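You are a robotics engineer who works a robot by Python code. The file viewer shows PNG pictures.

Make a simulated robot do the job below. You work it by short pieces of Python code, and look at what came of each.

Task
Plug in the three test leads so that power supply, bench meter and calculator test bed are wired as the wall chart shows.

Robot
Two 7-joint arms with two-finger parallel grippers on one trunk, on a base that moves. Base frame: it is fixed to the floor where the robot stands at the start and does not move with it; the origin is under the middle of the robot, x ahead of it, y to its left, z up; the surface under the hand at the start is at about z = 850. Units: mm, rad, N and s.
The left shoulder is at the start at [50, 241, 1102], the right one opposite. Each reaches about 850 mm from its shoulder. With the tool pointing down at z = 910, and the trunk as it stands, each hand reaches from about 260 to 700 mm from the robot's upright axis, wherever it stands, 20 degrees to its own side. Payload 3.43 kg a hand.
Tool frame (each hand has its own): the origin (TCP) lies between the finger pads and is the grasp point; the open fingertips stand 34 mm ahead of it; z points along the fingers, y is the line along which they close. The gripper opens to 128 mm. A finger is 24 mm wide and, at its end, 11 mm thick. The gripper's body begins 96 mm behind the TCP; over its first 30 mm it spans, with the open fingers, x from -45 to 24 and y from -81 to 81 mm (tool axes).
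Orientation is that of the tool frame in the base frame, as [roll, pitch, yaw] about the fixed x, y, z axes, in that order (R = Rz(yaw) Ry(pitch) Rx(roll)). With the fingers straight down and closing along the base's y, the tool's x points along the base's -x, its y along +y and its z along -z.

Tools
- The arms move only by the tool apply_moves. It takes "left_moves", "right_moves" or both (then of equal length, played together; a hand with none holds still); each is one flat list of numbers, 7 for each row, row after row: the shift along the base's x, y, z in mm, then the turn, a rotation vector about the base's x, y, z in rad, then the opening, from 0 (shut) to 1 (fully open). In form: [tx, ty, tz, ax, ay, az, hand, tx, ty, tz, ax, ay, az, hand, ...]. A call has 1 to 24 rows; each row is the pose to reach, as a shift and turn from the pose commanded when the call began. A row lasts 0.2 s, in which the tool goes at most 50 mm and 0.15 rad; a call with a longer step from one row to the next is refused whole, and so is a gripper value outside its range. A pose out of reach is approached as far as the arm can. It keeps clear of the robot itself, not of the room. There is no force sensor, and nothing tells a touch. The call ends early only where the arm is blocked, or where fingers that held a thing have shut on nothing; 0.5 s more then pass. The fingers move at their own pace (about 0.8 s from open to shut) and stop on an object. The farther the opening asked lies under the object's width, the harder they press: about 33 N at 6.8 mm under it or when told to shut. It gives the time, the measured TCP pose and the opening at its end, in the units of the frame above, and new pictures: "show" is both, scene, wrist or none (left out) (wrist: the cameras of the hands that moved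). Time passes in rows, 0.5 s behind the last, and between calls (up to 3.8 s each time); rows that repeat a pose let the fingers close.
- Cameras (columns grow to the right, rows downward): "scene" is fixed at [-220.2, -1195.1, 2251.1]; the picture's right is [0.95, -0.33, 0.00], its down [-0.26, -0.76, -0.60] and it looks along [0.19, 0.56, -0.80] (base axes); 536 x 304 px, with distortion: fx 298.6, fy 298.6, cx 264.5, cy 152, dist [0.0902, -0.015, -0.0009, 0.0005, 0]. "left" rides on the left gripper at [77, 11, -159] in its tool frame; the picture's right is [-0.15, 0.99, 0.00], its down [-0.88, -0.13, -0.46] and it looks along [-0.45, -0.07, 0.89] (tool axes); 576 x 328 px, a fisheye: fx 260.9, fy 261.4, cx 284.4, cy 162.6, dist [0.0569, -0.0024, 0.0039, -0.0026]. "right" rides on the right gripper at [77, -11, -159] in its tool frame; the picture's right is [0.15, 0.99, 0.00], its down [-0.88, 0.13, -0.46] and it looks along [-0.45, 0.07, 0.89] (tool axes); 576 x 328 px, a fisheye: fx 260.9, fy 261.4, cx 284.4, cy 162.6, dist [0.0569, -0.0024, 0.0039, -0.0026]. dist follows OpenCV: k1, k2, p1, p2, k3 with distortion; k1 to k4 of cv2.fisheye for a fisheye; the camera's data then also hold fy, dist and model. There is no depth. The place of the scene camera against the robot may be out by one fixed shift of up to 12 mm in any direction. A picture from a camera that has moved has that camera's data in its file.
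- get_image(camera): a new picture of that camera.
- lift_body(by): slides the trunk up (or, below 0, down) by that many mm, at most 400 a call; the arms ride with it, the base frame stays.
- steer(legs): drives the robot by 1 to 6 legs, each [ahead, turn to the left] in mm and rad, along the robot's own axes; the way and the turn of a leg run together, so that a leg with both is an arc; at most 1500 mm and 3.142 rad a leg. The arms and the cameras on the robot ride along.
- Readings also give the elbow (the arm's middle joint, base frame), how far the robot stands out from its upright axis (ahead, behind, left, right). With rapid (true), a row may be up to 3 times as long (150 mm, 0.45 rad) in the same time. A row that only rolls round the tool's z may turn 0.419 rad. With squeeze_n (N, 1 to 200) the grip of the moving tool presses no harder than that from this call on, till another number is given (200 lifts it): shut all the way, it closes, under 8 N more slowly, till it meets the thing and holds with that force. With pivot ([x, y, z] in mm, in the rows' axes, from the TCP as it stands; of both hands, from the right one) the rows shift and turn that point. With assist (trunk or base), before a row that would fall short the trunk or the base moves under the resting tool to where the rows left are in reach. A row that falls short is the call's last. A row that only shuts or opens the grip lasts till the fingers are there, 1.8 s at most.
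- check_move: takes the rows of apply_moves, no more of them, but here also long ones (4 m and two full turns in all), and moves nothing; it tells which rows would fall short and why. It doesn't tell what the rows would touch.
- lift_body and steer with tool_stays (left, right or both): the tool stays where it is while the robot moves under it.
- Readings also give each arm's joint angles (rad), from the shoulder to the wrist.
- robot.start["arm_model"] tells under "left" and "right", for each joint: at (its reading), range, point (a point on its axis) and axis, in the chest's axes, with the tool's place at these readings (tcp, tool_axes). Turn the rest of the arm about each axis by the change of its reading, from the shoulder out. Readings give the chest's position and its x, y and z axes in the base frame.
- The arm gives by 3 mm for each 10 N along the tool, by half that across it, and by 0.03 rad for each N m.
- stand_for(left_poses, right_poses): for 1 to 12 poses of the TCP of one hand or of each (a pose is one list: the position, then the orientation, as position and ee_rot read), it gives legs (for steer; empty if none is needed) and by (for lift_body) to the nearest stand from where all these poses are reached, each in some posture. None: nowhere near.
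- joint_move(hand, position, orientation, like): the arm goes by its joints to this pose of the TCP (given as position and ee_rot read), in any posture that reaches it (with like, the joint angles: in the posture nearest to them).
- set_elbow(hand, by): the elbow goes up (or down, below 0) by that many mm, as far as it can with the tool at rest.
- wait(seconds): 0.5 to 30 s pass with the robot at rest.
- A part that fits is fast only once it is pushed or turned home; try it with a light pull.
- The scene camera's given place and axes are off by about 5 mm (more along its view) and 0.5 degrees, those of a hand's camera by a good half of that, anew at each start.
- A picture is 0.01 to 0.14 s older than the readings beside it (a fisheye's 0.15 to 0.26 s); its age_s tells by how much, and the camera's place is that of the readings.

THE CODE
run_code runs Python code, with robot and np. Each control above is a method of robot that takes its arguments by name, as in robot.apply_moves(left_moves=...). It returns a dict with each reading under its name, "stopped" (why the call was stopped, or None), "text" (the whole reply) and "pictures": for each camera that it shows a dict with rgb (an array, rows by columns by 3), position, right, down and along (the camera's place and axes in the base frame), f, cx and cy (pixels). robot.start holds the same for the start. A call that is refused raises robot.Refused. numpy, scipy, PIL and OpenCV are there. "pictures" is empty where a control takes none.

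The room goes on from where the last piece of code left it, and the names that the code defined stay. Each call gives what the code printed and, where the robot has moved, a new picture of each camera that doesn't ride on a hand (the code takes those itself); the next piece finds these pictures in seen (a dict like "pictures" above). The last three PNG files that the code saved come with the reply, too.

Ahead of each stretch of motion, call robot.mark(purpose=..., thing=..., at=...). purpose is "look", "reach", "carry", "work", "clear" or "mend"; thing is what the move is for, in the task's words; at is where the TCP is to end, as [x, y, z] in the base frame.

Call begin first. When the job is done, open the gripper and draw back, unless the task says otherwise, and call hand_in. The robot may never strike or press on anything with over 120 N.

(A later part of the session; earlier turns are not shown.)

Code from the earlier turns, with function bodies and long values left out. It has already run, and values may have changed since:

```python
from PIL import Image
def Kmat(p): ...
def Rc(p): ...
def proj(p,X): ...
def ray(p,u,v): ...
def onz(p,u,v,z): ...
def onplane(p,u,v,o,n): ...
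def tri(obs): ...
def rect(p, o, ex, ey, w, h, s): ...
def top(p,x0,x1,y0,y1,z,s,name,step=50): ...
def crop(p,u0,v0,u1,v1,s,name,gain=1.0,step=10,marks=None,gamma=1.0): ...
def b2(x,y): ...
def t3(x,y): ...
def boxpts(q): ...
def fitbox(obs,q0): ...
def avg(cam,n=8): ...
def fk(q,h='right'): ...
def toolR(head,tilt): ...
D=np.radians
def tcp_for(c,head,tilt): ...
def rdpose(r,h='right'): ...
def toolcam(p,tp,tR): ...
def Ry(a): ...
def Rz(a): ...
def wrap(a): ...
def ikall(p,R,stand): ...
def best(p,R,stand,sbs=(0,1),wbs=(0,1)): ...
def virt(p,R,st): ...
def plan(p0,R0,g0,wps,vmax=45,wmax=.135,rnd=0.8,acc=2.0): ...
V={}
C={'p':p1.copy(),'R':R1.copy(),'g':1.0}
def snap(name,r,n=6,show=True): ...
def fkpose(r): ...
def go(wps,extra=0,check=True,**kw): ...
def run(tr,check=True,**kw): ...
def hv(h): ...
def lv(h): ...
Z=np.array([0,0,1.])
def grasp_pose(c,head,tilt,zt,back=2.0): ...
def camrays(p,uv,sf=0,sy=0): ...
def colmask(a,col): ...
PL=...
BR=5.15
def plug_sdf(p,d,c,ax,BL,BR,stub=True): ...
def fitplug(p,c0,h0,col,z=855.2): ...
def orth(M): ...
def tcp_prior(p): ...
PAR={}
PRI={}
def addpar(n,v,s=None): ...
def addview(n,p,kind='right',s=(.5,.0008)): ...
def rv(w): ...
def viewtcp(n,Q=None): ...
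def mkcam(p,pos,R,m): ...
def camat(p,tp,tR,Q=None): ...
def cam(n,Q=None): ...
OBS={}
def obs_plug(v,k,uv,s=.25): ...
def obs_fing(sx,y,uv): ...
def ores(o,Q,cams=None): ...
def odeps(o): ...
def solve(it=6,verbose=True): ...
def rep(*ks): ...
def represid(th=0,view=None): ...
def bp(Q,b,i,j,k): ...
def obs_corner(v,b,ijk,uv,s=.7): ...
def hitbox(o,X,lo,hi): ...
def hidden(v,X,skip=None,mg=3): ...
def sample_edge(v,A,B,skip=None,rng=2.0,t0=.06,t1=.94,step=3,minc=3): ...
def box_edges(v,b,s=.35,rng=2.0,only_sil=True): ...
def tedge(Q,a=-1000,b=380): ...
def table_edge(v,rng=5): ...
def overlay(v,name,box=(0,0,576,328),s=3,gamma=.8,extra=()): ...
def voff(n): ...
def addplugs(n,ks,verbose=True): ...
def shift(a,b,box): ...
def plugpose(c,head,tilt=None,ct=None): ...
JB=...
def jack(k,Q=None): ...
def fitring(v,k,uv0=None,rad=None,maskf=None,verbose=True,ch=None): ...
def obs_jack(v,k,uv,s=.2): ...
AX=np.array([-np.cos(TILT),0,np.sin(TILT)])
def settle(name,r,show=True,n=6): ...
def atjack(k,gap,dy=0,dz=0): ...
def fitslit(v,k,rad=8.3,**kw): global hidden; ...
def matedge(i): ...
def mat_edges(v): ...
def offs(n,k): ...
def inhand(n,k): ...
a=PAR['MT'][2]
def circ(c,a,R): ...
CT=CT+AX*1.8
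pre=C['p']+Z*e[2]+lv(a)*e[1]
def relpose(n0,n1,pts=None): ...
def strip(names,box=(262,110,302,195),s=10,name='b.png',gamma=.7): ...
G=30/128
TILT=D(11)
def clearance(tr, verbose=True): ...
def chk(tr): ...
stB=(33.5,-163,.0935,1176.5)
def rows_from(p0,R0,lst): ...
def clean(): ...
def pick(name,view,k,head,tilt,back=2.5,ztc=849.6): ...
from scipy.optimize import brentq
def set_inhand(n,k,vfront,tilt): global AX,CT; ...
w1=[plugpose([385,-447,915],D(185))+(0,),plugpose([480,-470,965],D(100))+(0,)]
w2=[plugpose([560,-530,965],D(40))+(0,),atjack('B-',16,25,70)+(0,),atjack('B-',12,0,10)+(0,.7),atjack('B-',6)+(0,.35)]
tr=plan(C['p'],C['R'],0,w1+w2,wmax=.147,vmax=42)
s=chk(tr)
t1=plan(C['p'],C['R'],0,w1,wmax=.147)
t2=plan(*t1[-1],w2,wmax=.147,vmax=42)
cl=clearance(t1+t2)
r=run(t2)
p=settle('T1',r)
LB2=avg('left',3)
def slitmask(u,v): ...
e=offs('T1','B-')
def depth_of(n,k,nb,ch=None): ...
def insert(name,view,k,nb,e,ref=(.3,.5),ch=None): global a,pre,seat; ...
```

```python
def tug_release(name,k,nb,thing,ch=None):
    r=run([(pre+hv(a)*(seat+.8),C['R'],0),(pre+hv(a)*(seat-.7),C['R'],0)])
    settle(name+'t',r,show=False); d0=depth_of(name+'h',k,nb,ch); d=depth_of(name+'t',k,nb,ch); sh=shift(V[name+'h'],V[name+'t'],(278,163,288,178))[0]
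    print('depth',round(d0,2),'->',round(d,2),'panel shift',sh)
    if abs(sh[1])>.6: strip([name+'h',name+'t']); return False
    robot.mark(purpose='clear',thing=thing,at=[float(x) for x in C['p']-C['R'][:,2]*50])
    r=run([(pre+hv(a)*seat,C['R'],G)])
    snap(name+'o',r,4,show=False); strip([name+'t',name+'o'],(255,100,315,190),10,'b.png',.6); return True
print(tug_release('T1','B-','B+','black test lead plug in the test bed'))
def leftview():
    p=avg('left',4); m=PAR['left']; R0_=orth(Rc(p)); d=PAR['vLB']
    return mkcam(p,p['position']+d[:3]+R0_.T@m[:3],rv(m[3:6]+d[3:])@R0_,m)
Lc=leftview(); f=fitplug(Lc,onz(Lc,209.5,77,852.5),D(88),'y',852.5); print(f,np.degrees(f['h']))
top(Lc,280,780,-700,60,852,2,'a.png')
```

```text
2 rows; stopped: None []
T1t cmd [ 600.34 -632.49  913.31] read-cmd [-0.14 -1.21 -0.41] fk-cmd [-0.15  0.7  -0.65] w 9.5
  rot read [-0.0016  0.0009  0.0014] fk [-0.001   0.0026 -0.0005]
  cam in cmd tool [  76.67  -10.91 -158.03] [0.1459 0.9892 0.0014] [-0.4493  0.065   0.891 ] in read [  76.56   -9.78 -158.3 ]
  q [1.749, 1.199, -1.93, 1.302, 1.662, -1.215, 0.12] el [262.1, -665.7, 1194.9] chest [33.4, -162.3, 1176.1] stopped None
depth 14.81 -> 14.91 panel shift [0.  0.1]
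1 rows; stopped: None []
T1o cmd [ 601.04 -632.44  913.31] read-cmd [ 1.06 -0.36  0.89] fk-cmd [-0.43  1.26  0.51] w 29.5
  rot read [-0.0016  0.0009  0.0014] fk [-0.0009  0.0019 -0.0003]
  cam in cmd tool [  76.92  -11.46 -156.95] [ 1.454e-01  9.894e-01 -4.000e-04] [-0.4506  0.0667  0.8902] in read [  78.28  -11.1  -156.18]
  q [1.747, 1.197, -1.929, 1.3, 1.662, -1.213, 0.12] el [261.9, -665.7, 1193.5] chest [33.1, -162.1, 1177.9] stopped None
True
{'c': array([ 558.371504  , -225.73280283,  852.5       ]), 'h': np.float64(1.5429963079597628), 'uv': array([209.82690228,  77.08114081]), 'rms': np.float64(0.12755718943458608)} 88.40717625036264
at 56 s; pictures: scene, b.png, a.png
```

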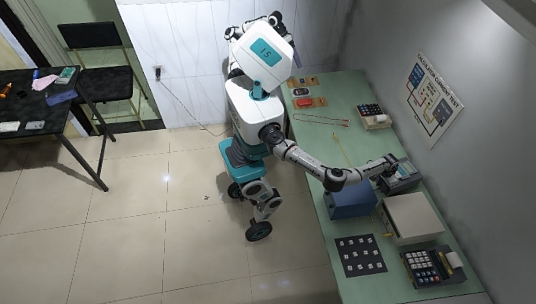

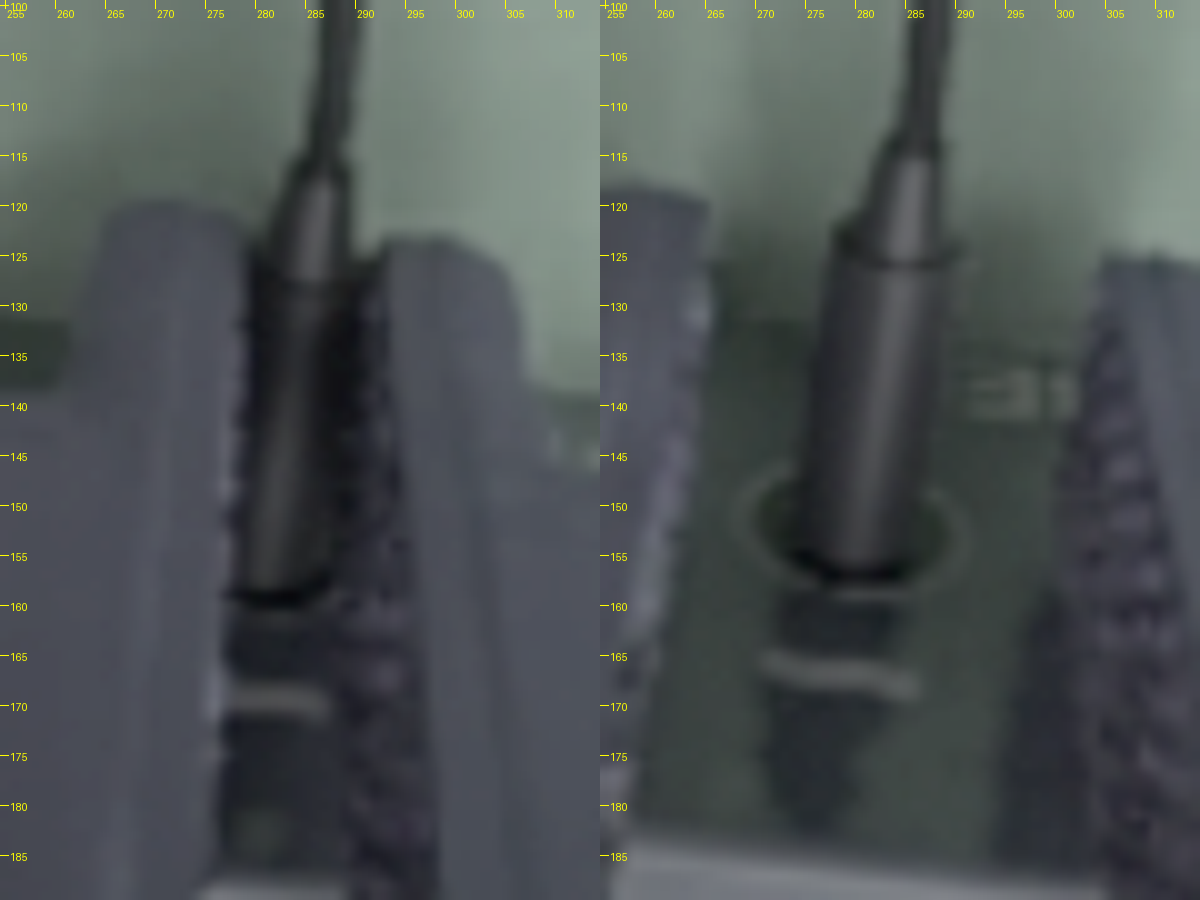

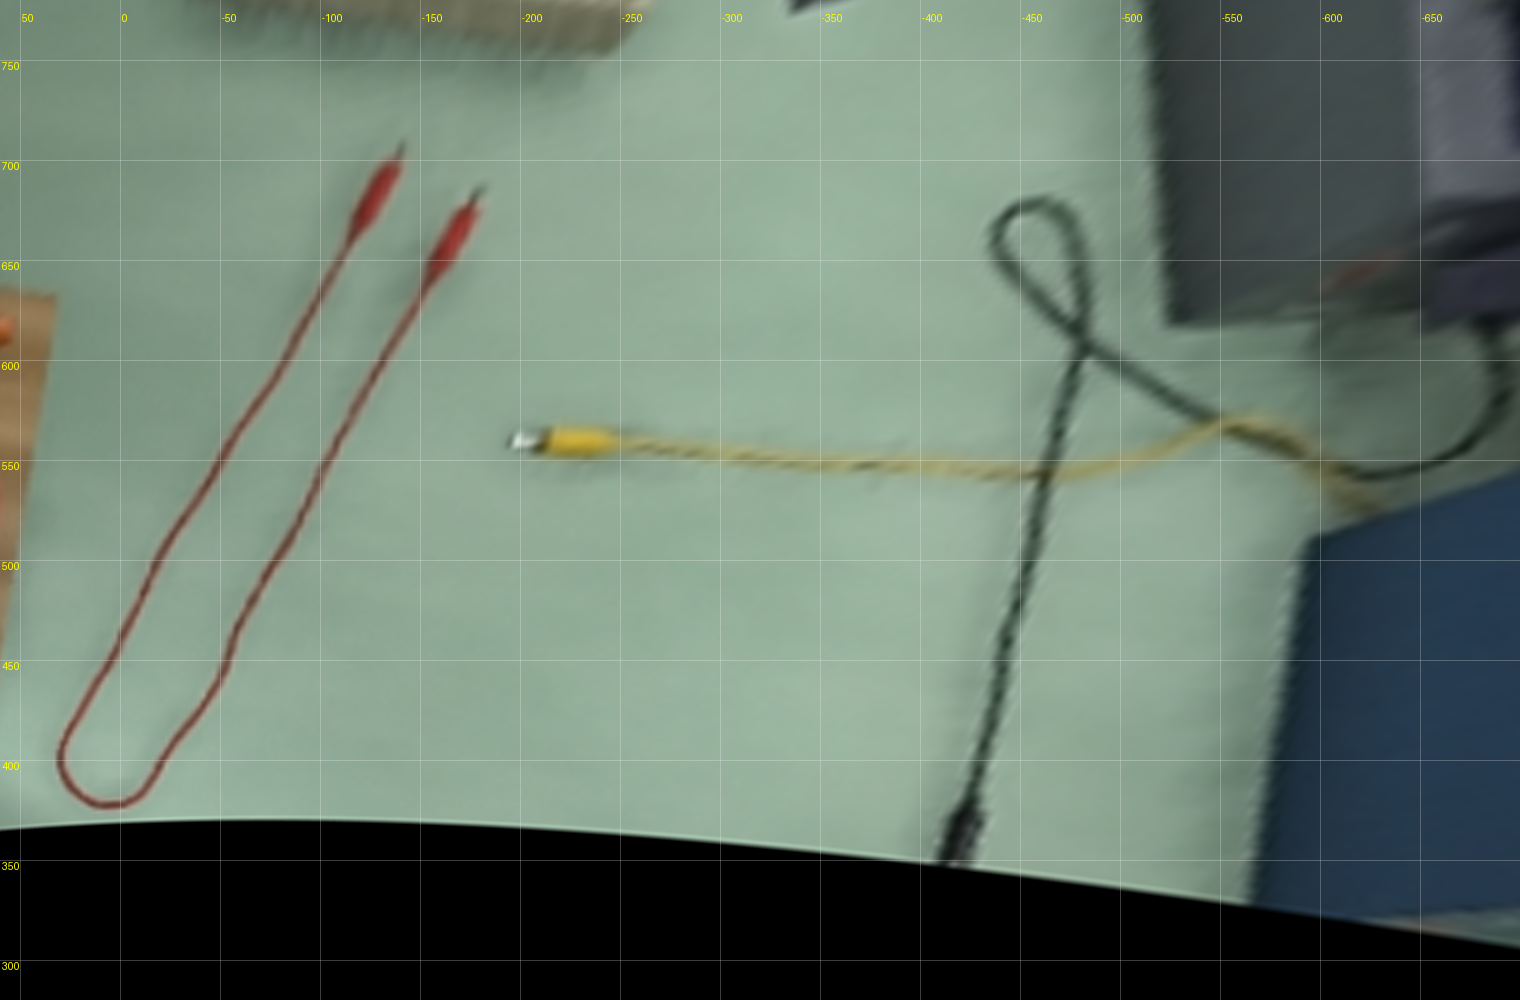

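```python
def psloc(X): return np.round((X-[PAR['PS'][0],PAR['PS'][1],PAR['zt'][0]])@Rz(PAR['PS'][2]),1)
for o in [[('A0',t3(341,72)),('La',t3(63,340)),('LB',(59.5,6.5)),('S',b2(187,553))],[('A0',t3(471,96)),('La',t3(112,332)),('LB',(70,6.5)),('S',b2(150,437))]]:
    X,res=tri([(cam(v),*uv) for v,uv in o]); print(psloc(X),res)
for uv in [(327,55),(360,57),(323,84),(357,88),(458,79),(491,83),(452,108),(485,114)]: print(psloc(onz(cam('A0'),*t3(*uv),X[2])))
aP=PAR['PS'][2]; o=bp(PAR,'PS',0,1,1)+lv(aP)*10+Z*10
Image.fromarray(np.concatenate([(255*(rect(cam(v),o,-lv(aP),-Z,158,170,3)/255.)**.6).astype(np.uint8) for v in ['S','A0','La','LB']],1)).save('a.png')
for tl in (15,18,20,22):
    R=toolR(aP,D(tl))
    for gap in (25,6,-15):
        p_=jack('P-')-hv(aP)*(27+gap)-R@[-4,0,34]; print(tl,gap,[np.round(x,2) for x in best(p_,R,stB,(1,),(0,))])
S2=avg('scene',6); c=dict(cam('S')); c['rgb']=S2['rgb']; c['rgbf']=S2['rgbf']; f=fitplug(c,[357,-419],D(169),'k',852.5); print(f['c'],np.degrees(f['h']))
top(c,250,750,-700,-100,852,2,'b.png')
```

```text
[ -1.9 -34.8  87.4] [array([0.33, 0.58]), array([ 0.03, -0.6 ]), array([-0.27, -0.5 ]), array([ 0.49, -0.08])]
[-2.9 35.4 88.4] [array([0.02, 0.2 ]), array([ 0.23, -0.27]), array([-0.24, -0.36]), array([ 0.28, -0.05])]
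[ -9.4 -44.3  88.4]
[-11.  -25.5  88.4]
[  4.2 -44.1  88.4]
[  3.3 -24.4  88.4]
[-9.3 27.4 88.4]
[-10.5  43.7  88.4]
[ 3.8 27.1 88.4]
[ 3.3 43.8 88.4]
15 25 [np.float64(0.06), array([ 0.86,  2.51, -1.56,  2.36,  1.67, -0.61,  0.09]), array([ -54.62, -614.38, 1331.91]), np.float64(270.16)]
15 6 [np.float64(0.12), array([ 1.03,  2.44, -1.57,  2.33,  1.6 , -0.78,  0.15]), array([ -65.68, -630.2 , 1292.26]), np.float64(278.41)]
15 -15 [np.float64(0.2), array([ 1.21,  2.37, -1.59,  2.29,  1.53, -0.94,  0.2 ]), array([ -66.97, -646.29, 1248.89]), np.float64(288.71)]
18 25 [np.float64(0.03), array([ 0.69,  2.53, -1.58,  2.37,  1.75, -0.39,  0.02]), array([ -31.  , -605.53, 1363.35]), np.float64(265.57)]
18 6 [np.float64(0.09), array([ 0.86,  2.48, -1.56,  2.35,  1.64, -0.56,  0.13]), array([ -49.12, -620.47, 1328.87]), np.float64(273.02)]
18 -15 [np.float64(0.16), array([ 1.03,  2.41, -1.56,  2.31,  1.57, -0.72,  0.19]), array([ -58.16, -637.02, 1289.27]), np.float64(282.52)]
20 25 [np.float64(0.02), array([ 0.43,  2.54, -1.56,  2.38,  2.24, -0.12, -0.43]), array([  23.23, -598.09, 1399.74]), np.float64(262.99)]
20 6 [np.float64(0.07), array([ 0.78,  2.5 , -1.58,  2.36,  1.66, -0.43,  0.1 ]), array([ -39.78, -615.37, 1344.62]), np.float64(269.89)]
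20 -15 [np.float64(0.13), array([ 0.94,  2.43, -1.57,  2.33,  1.57, -0.6 ,  0.18]), array([ -52.54, -631.45, 1307.47]), np.float64(278.83)]
22 25 [np.float64(0.02), array([ 0.25,  2.54, -1.57,  2.39, -2.03, -0.13, -2.43]), array([  62.19, -594.12, 1413.82]), np.float64(260.82)]
22 6 [np.float64(0.06), array([ 0.6 ,  2.51, -1.57,  2.37,  1.75, -0.23,  0.04]), array([  -9.52, -609.66, 1372.98]), np.float64(267.15)]
22 -15 [np.float64(0.11), array([ 0.86,  2.45, -1.58,  2.34,  1.58, -0.48,  0.18]), array([ -44.86, -626.46, 1324.24]), np.float64(275.51)]
[ 328.50260932 -429.38378002  852.5       ] 195.12426146875143
at 56 s; pictures: a.png, b.png
```

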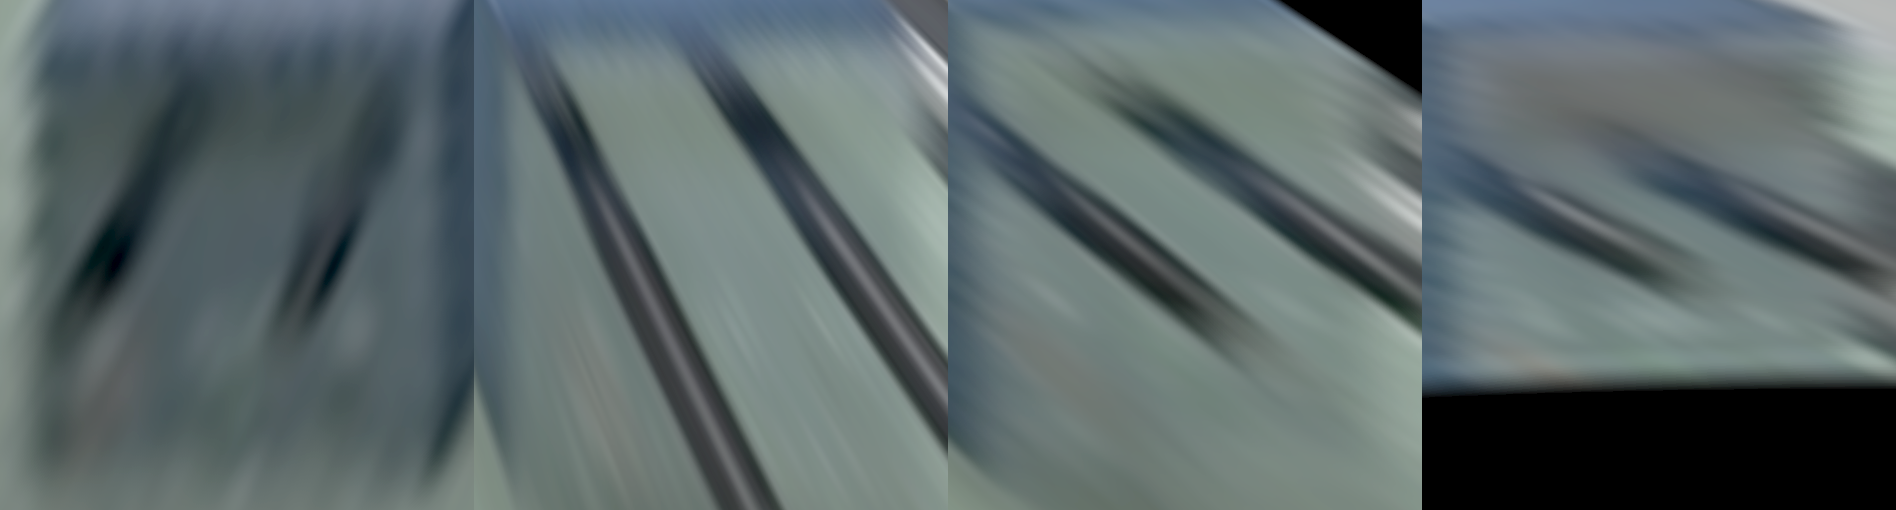

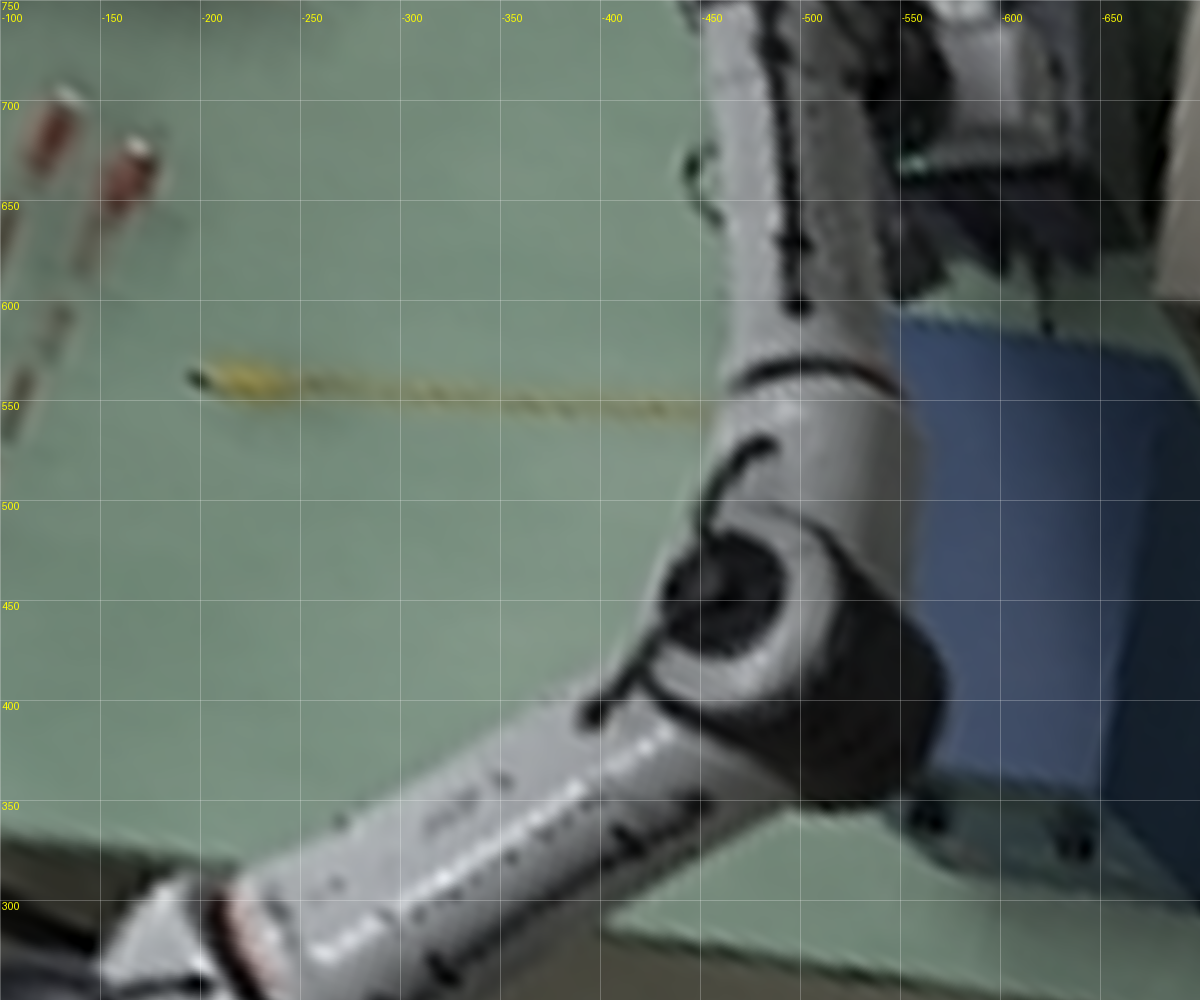

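```python
TILT=D(12); hY=D(88)
pg,Rg=grasp_pose([558.4,-225.7],hY,TILT,849.6,3.5)
robot.mark(purpose='reach',thing='yellow test lead, second plug',at=[float(x) for x in pg])
wps=[(C['p']-C['R'][:,2]*45,C['R'],G,.7),([575,-540,990],toolR(D(20),TILT),G),([560,-340,985],toolR(D(62),TILT),G),(pg+Z*30-hv(hY)*3,Rg,G)]
tr=plan(C['p'],C['R'],G,wps,wmax=.147); cl=clearance(tr)
r=run(tr); p=settle('Y1b',r)
addview('Y1b',p); f=fitplug(cam('Y1b'),[558.4,-225.7],hY,'y',PAR['zt'][0]+BR); print(f,np.degrees(f['h']))
def plugmodel(c,h): return [circ(c+hv(h)*13,h,BR),circ(c-hv(h)*13,h,BR),c+hv(h)*28]
overlay('Y1b','b.png',(250,85,320,165),12,.7,plugmodel(f['c'],f['h']))
```

```text
clear PS,MT,TB [44. 51.  7.] [0 0 0]
14 rows; stopped: None []
Y1b cmd [ 557.93 -239.26  915.35] read-cmd [-0.43 -0.44  0.45] fk-cmd [-0.38  1.35  2.28] w 29.5
  rot read [0.0006 0.0015 0.001 ] fk [0.0023 0.003  0.0025]
  cam in cmd tool [  76.59  -13.15 -158.84] [ 0.15    0.9888 -0.0039] [-0.4528  0.0721  0.8888] in read [  76.16  -13.23 -158.38]
  q [1.662, 0.597, -1.794, 1.543, 1.765, -1.22, -0.543] el [384.9, -531.1, 1195.9] chest [33.2, -162.0, 1177.5] stopped None
{'c': array([ 558.42288178, -225.70570831,  852.46058814]), 'h': np.float64(1.5362013751274417), 'uv': array([282.78591937, 123.46599963]), 'rms': np.float64(0.1817721070475783)} 88.01785527699576
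at 60 s; pictures: scene, a.png, b.png
```

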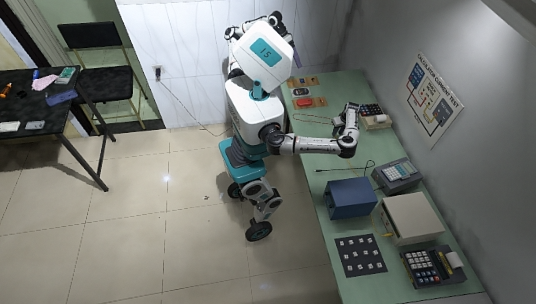

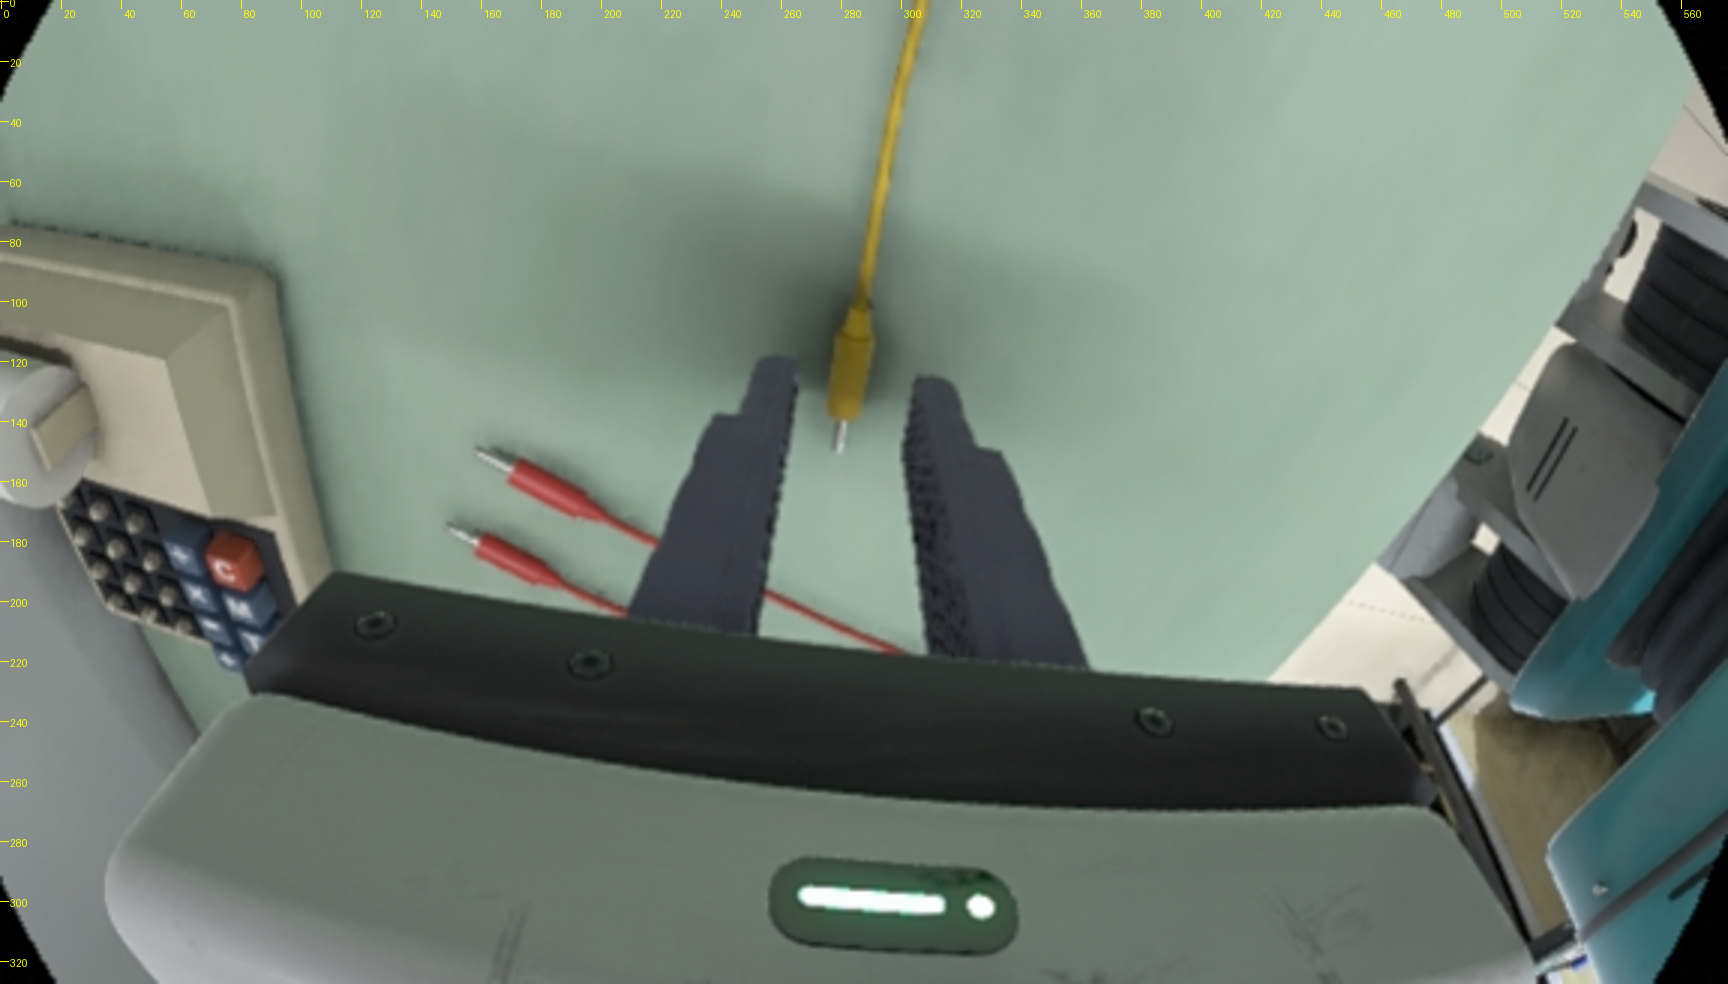

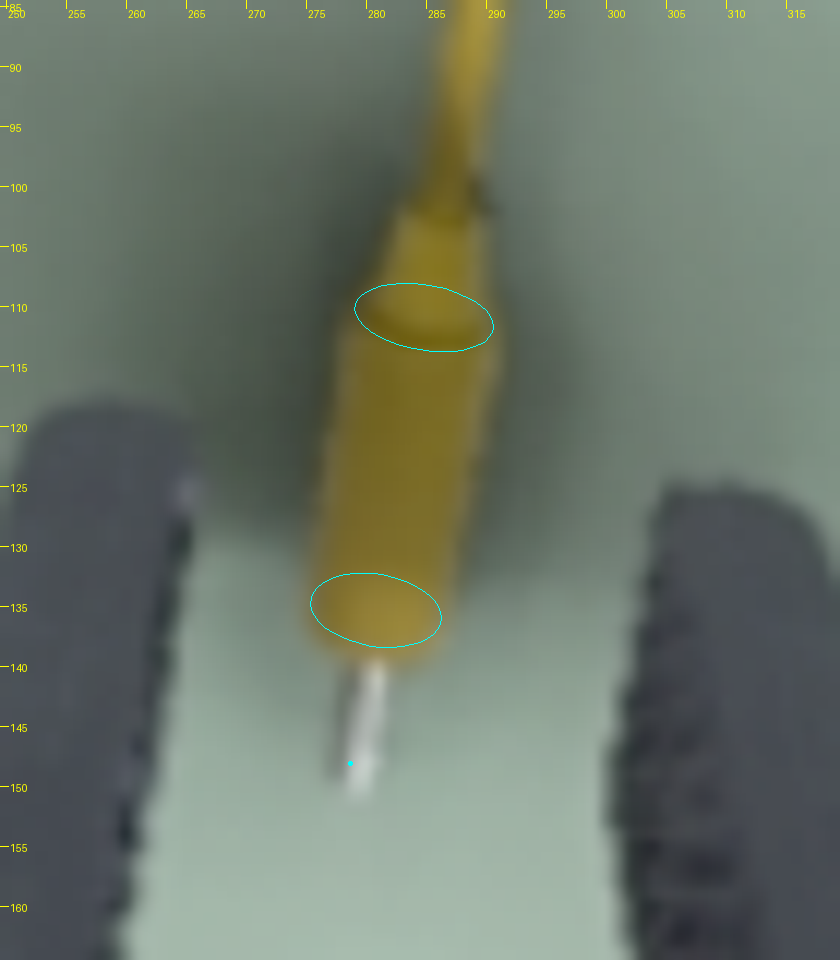

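```python
addpar('Y1n',f['c'][:2]); PL['Y1n']=(f['c'][:2],f['h'],'y'); addplugs('Y1b',['Y1n','R1','R2']); table_edge('Y1b',3); solve(2); print(voff('Y1b'))
pick('Y1','Y1b','Y1n',f['h'],TILT,3.0,849.4)
addview('Y1c',V['Y1c']); addplugs('Y1c',['R1','R2']); solve(2); print(voff('Y1c'),inhand('Y1c','Y1n'))
```

```text
Y1b Y1n [ 558.42 -225.7   852.46] 88.0 [282.79 123.47] 0.18
Y1b R1 [ 683.11 -128.05  852.46] -28.7 [169.2  185.43] 0.22
Y1b R2 [ 661.26 -166.76  852.46] -28.4 [181.64 162.  ] 0.21
[-0.18402244  0.0749919   0.92762278]
grasp [ 558.13 -236.12  885.15]
4 rows; stopped: None []
Y1c cmd [ 558.13 -236.12  885.15] read-cmd [-0.43 -0.28  0.35] fk-cmd [-0.7   0.71  1.44] w 29.7
  rot read [ 0.0006  0.0015 -0.0013] fk [0.0001 0.0045 0.0005]
  cam in cmd tool [  76.21  -11.8  -158.66] [ 0.1492  0.9887 -0.0031] [-0.4507  0.0708  0.8898] in read [  75.89  -12.14 -158.32]
  q [1.62, 0.576, -1.833, 1.522, 1.74, -1.159, -0.545] el [389.7, -524.0, 1187.0] chest [32.9, -162.1, 1177.5] stopped None
1 rows; stopped: None []
Y1d cmd [ 558.13 -236.12  885.15] read-cmd [ 0.07 -0.18  0.35] fk-cmd [-0.45  1.22  1.31] w 9.6
  rot read [ 0.0005 -0.0004  0.0003] fk [0.0004 0.0016 0.0029]
  cam in cmd tool [  76.07  -13.58 -157.1 ] [ 1.475e-01  9.890e-01 -4.000e-04] [-0.452   0.0676  0.8894] in read [  75.89  -13.53 -156.76]
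  q [1.62, 0.576, -1.833, 1.524, 1.737, -1.157, -0.545] el [389.7, -524.0, 1187.0] chest [33.1, -162.0, 1177.5] stopped None
Y1c R1 [ 666.31 -128.23  852.44] 2.8 [173.55 204.64] 0.79
Y1c R2 [ 660.8  -166.9   852.44] -28.5 [171.86 179.12] 0.22
[-0.24337565  0.0394983   0.99663625] [-2.95587156 -0.08696873 35.04772467]
at 63 s; pictures: scene, b.png
```

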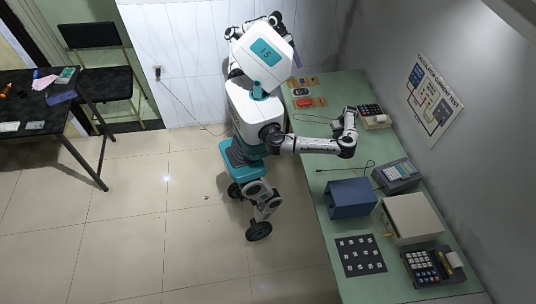

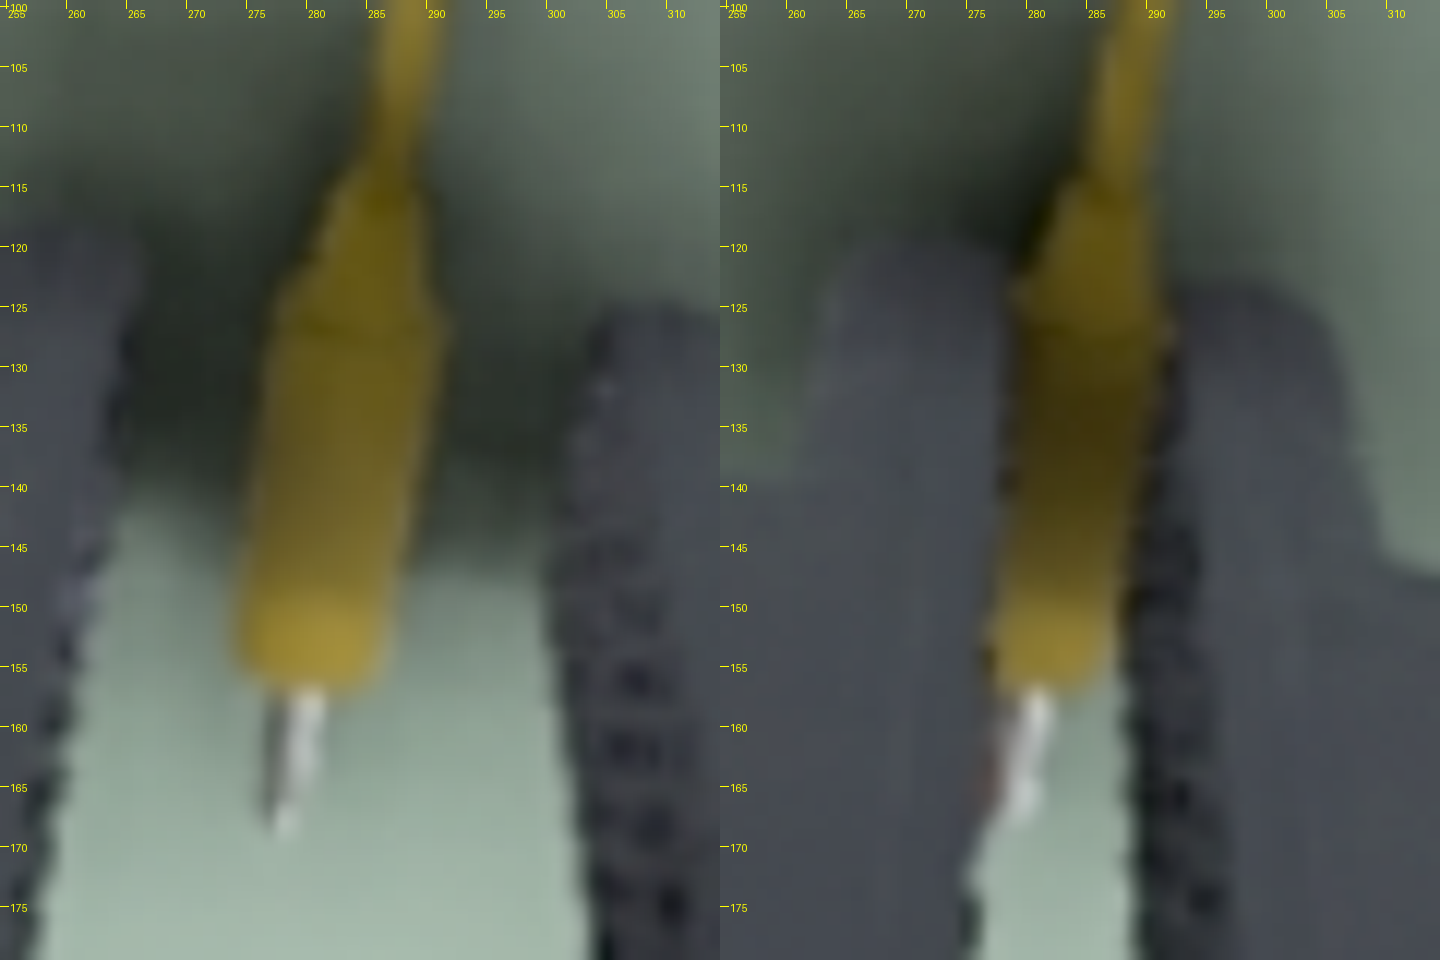

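```python
OBS.pop(('Y1c','R1'))
set_inhand('Y1c','Y1n',156.9,TILT)
robot.mark(purpose='carry',thing='yellow test lead, second plug, to the test bed plus jack',at=[float(x) for x in atjack('B+',6)[0]])
wps=[plugpose([562,-238,895],D(82))+(0,.8),plugpose([580,-400,945],D(35))+(0,),atjack('B+',14,20,55)+(0,),atjack('B+',11,0,8)+(0,.7),atjack('B+',6,-.3,-.5)+(0,.35)]
tr=plan(C['p'],C['R'],0,wps,wmax=.147,vmax=42); cl=clearance(tr); assert cl.min()>15
r=run(tr)
p=settle('T2',r)
crop(p,205,125,310,195,14,'b.png',step=5,gamma=.7)
top(leftview(),280,780,-700,60,852,2,'c.png')
addview('T2',V['T2'],s=(.6,.001))
obs_jack('T2','B-',fitring('T2','B-',rad=8.0),.15); obs_jack('T2','B+',fitslit('T2','B+',rad=8.3,ch='l'),.3)
solve(2); print(box_edges('T2','TB')); addplugs('T2',['R1','R2']); solve(2)
rep('zt','jTB','TB','vT2'); represid(.15,'T2')
set_inhand('Y2d','Y2',156.8,D(15)); offs('M4','COM')
set_inhand('Y1c','Y1n',156.9,TILT); e=offs('T2','B+')
```

```text
in hand [-2.96 -0.09 35.05] -> [-3.96  0.   35.26] axis above finger corner 2.08
clear PS,MT,TB [25. 72. 26.] [14 15 15]
16 rows; stopped: None []
T2 cmd [ 576.35 -573.89  913.58] read-cmd [0.15 0.19 0.42] fk-cmd [0.13 0.33 0.37] w 9.6
  rot read [0.0003 0.0015 0.0008] fk [-0.0003  0.0016  0.001 ]
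  cam in cmd tool [  76.65  -10.97 -156.78] [ 0.1472  0.9891 -0.    ] [-0.4519  0.0673  0.8896] in read [  77.13  -11.01 -156.3 ]
  q [1.812, 1.241, -1.979, 1.571, 1.576, -1.196, 0.356] el [248.2, -673.0, 1193.9] chest [33.1, -162.9, 1176.5] stopped None
T2 B- uv [209.86 162.16] X [ 624.31 -631.25  880.26] R 8.3 rms 0.48 n 244
T2 B+ uv [276.86 170.5 ] X [ 620.46 -571.08  879.58] R 8.3 rms 0.36 n 144
1
T2 R1 [ 681.77 -129.78  852.49] -29.3 [522.16 228.82] 0.3
T2 R2 [ 660.6  -167.83  852.49] -28.2 [518.71 219.41] 0.27
zt [847.306] +- [0.72]
jTB [0.2, 59.946, 33.519, 1.017] +- [0.2, 0.13, 0.51, 0.34]
TB [623.067, -601.129, 0.065, 138.897, 194.747, 73.566, 0.451] +- [0.45, 0.31, 0.0, 0.42, 1.63, 0.65, 0.59]
vT2 [0.095, 0.165, 0.206, 0.422, -0.077, -0.404] +- [0.35, 0.3, 0.36, 0.81, 0.99, 0.78]
('T2', 'B+') [-0.14  0.33]
('T2', 'TB', (0, -1, 0), (0, -1, 1)) [-0.41 -0.18  0.03]
in hand [-2.65 -0.29 35.78] -> [-4.64  0.   36.31] axis above finger corner 2.07
M4 COM jack [ 521.63 -862.16  881.13] gap,dy,dz [-15.15   0.41   0.97] voff [-3.14  0.26  0.1 ]
in hand [-2.88 -0.13 35.1 ] -> [-4.    0.   35.34] axis above finger corner 2.01
T2 B+ jack [ 620.09 -571.09  880.83] gap,dy,dz [ 5.34 -0.39  0.63] voff [0.23 0.39 0.38]
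at 67 s; pictures: scene, a.png, b.png, c.png
```

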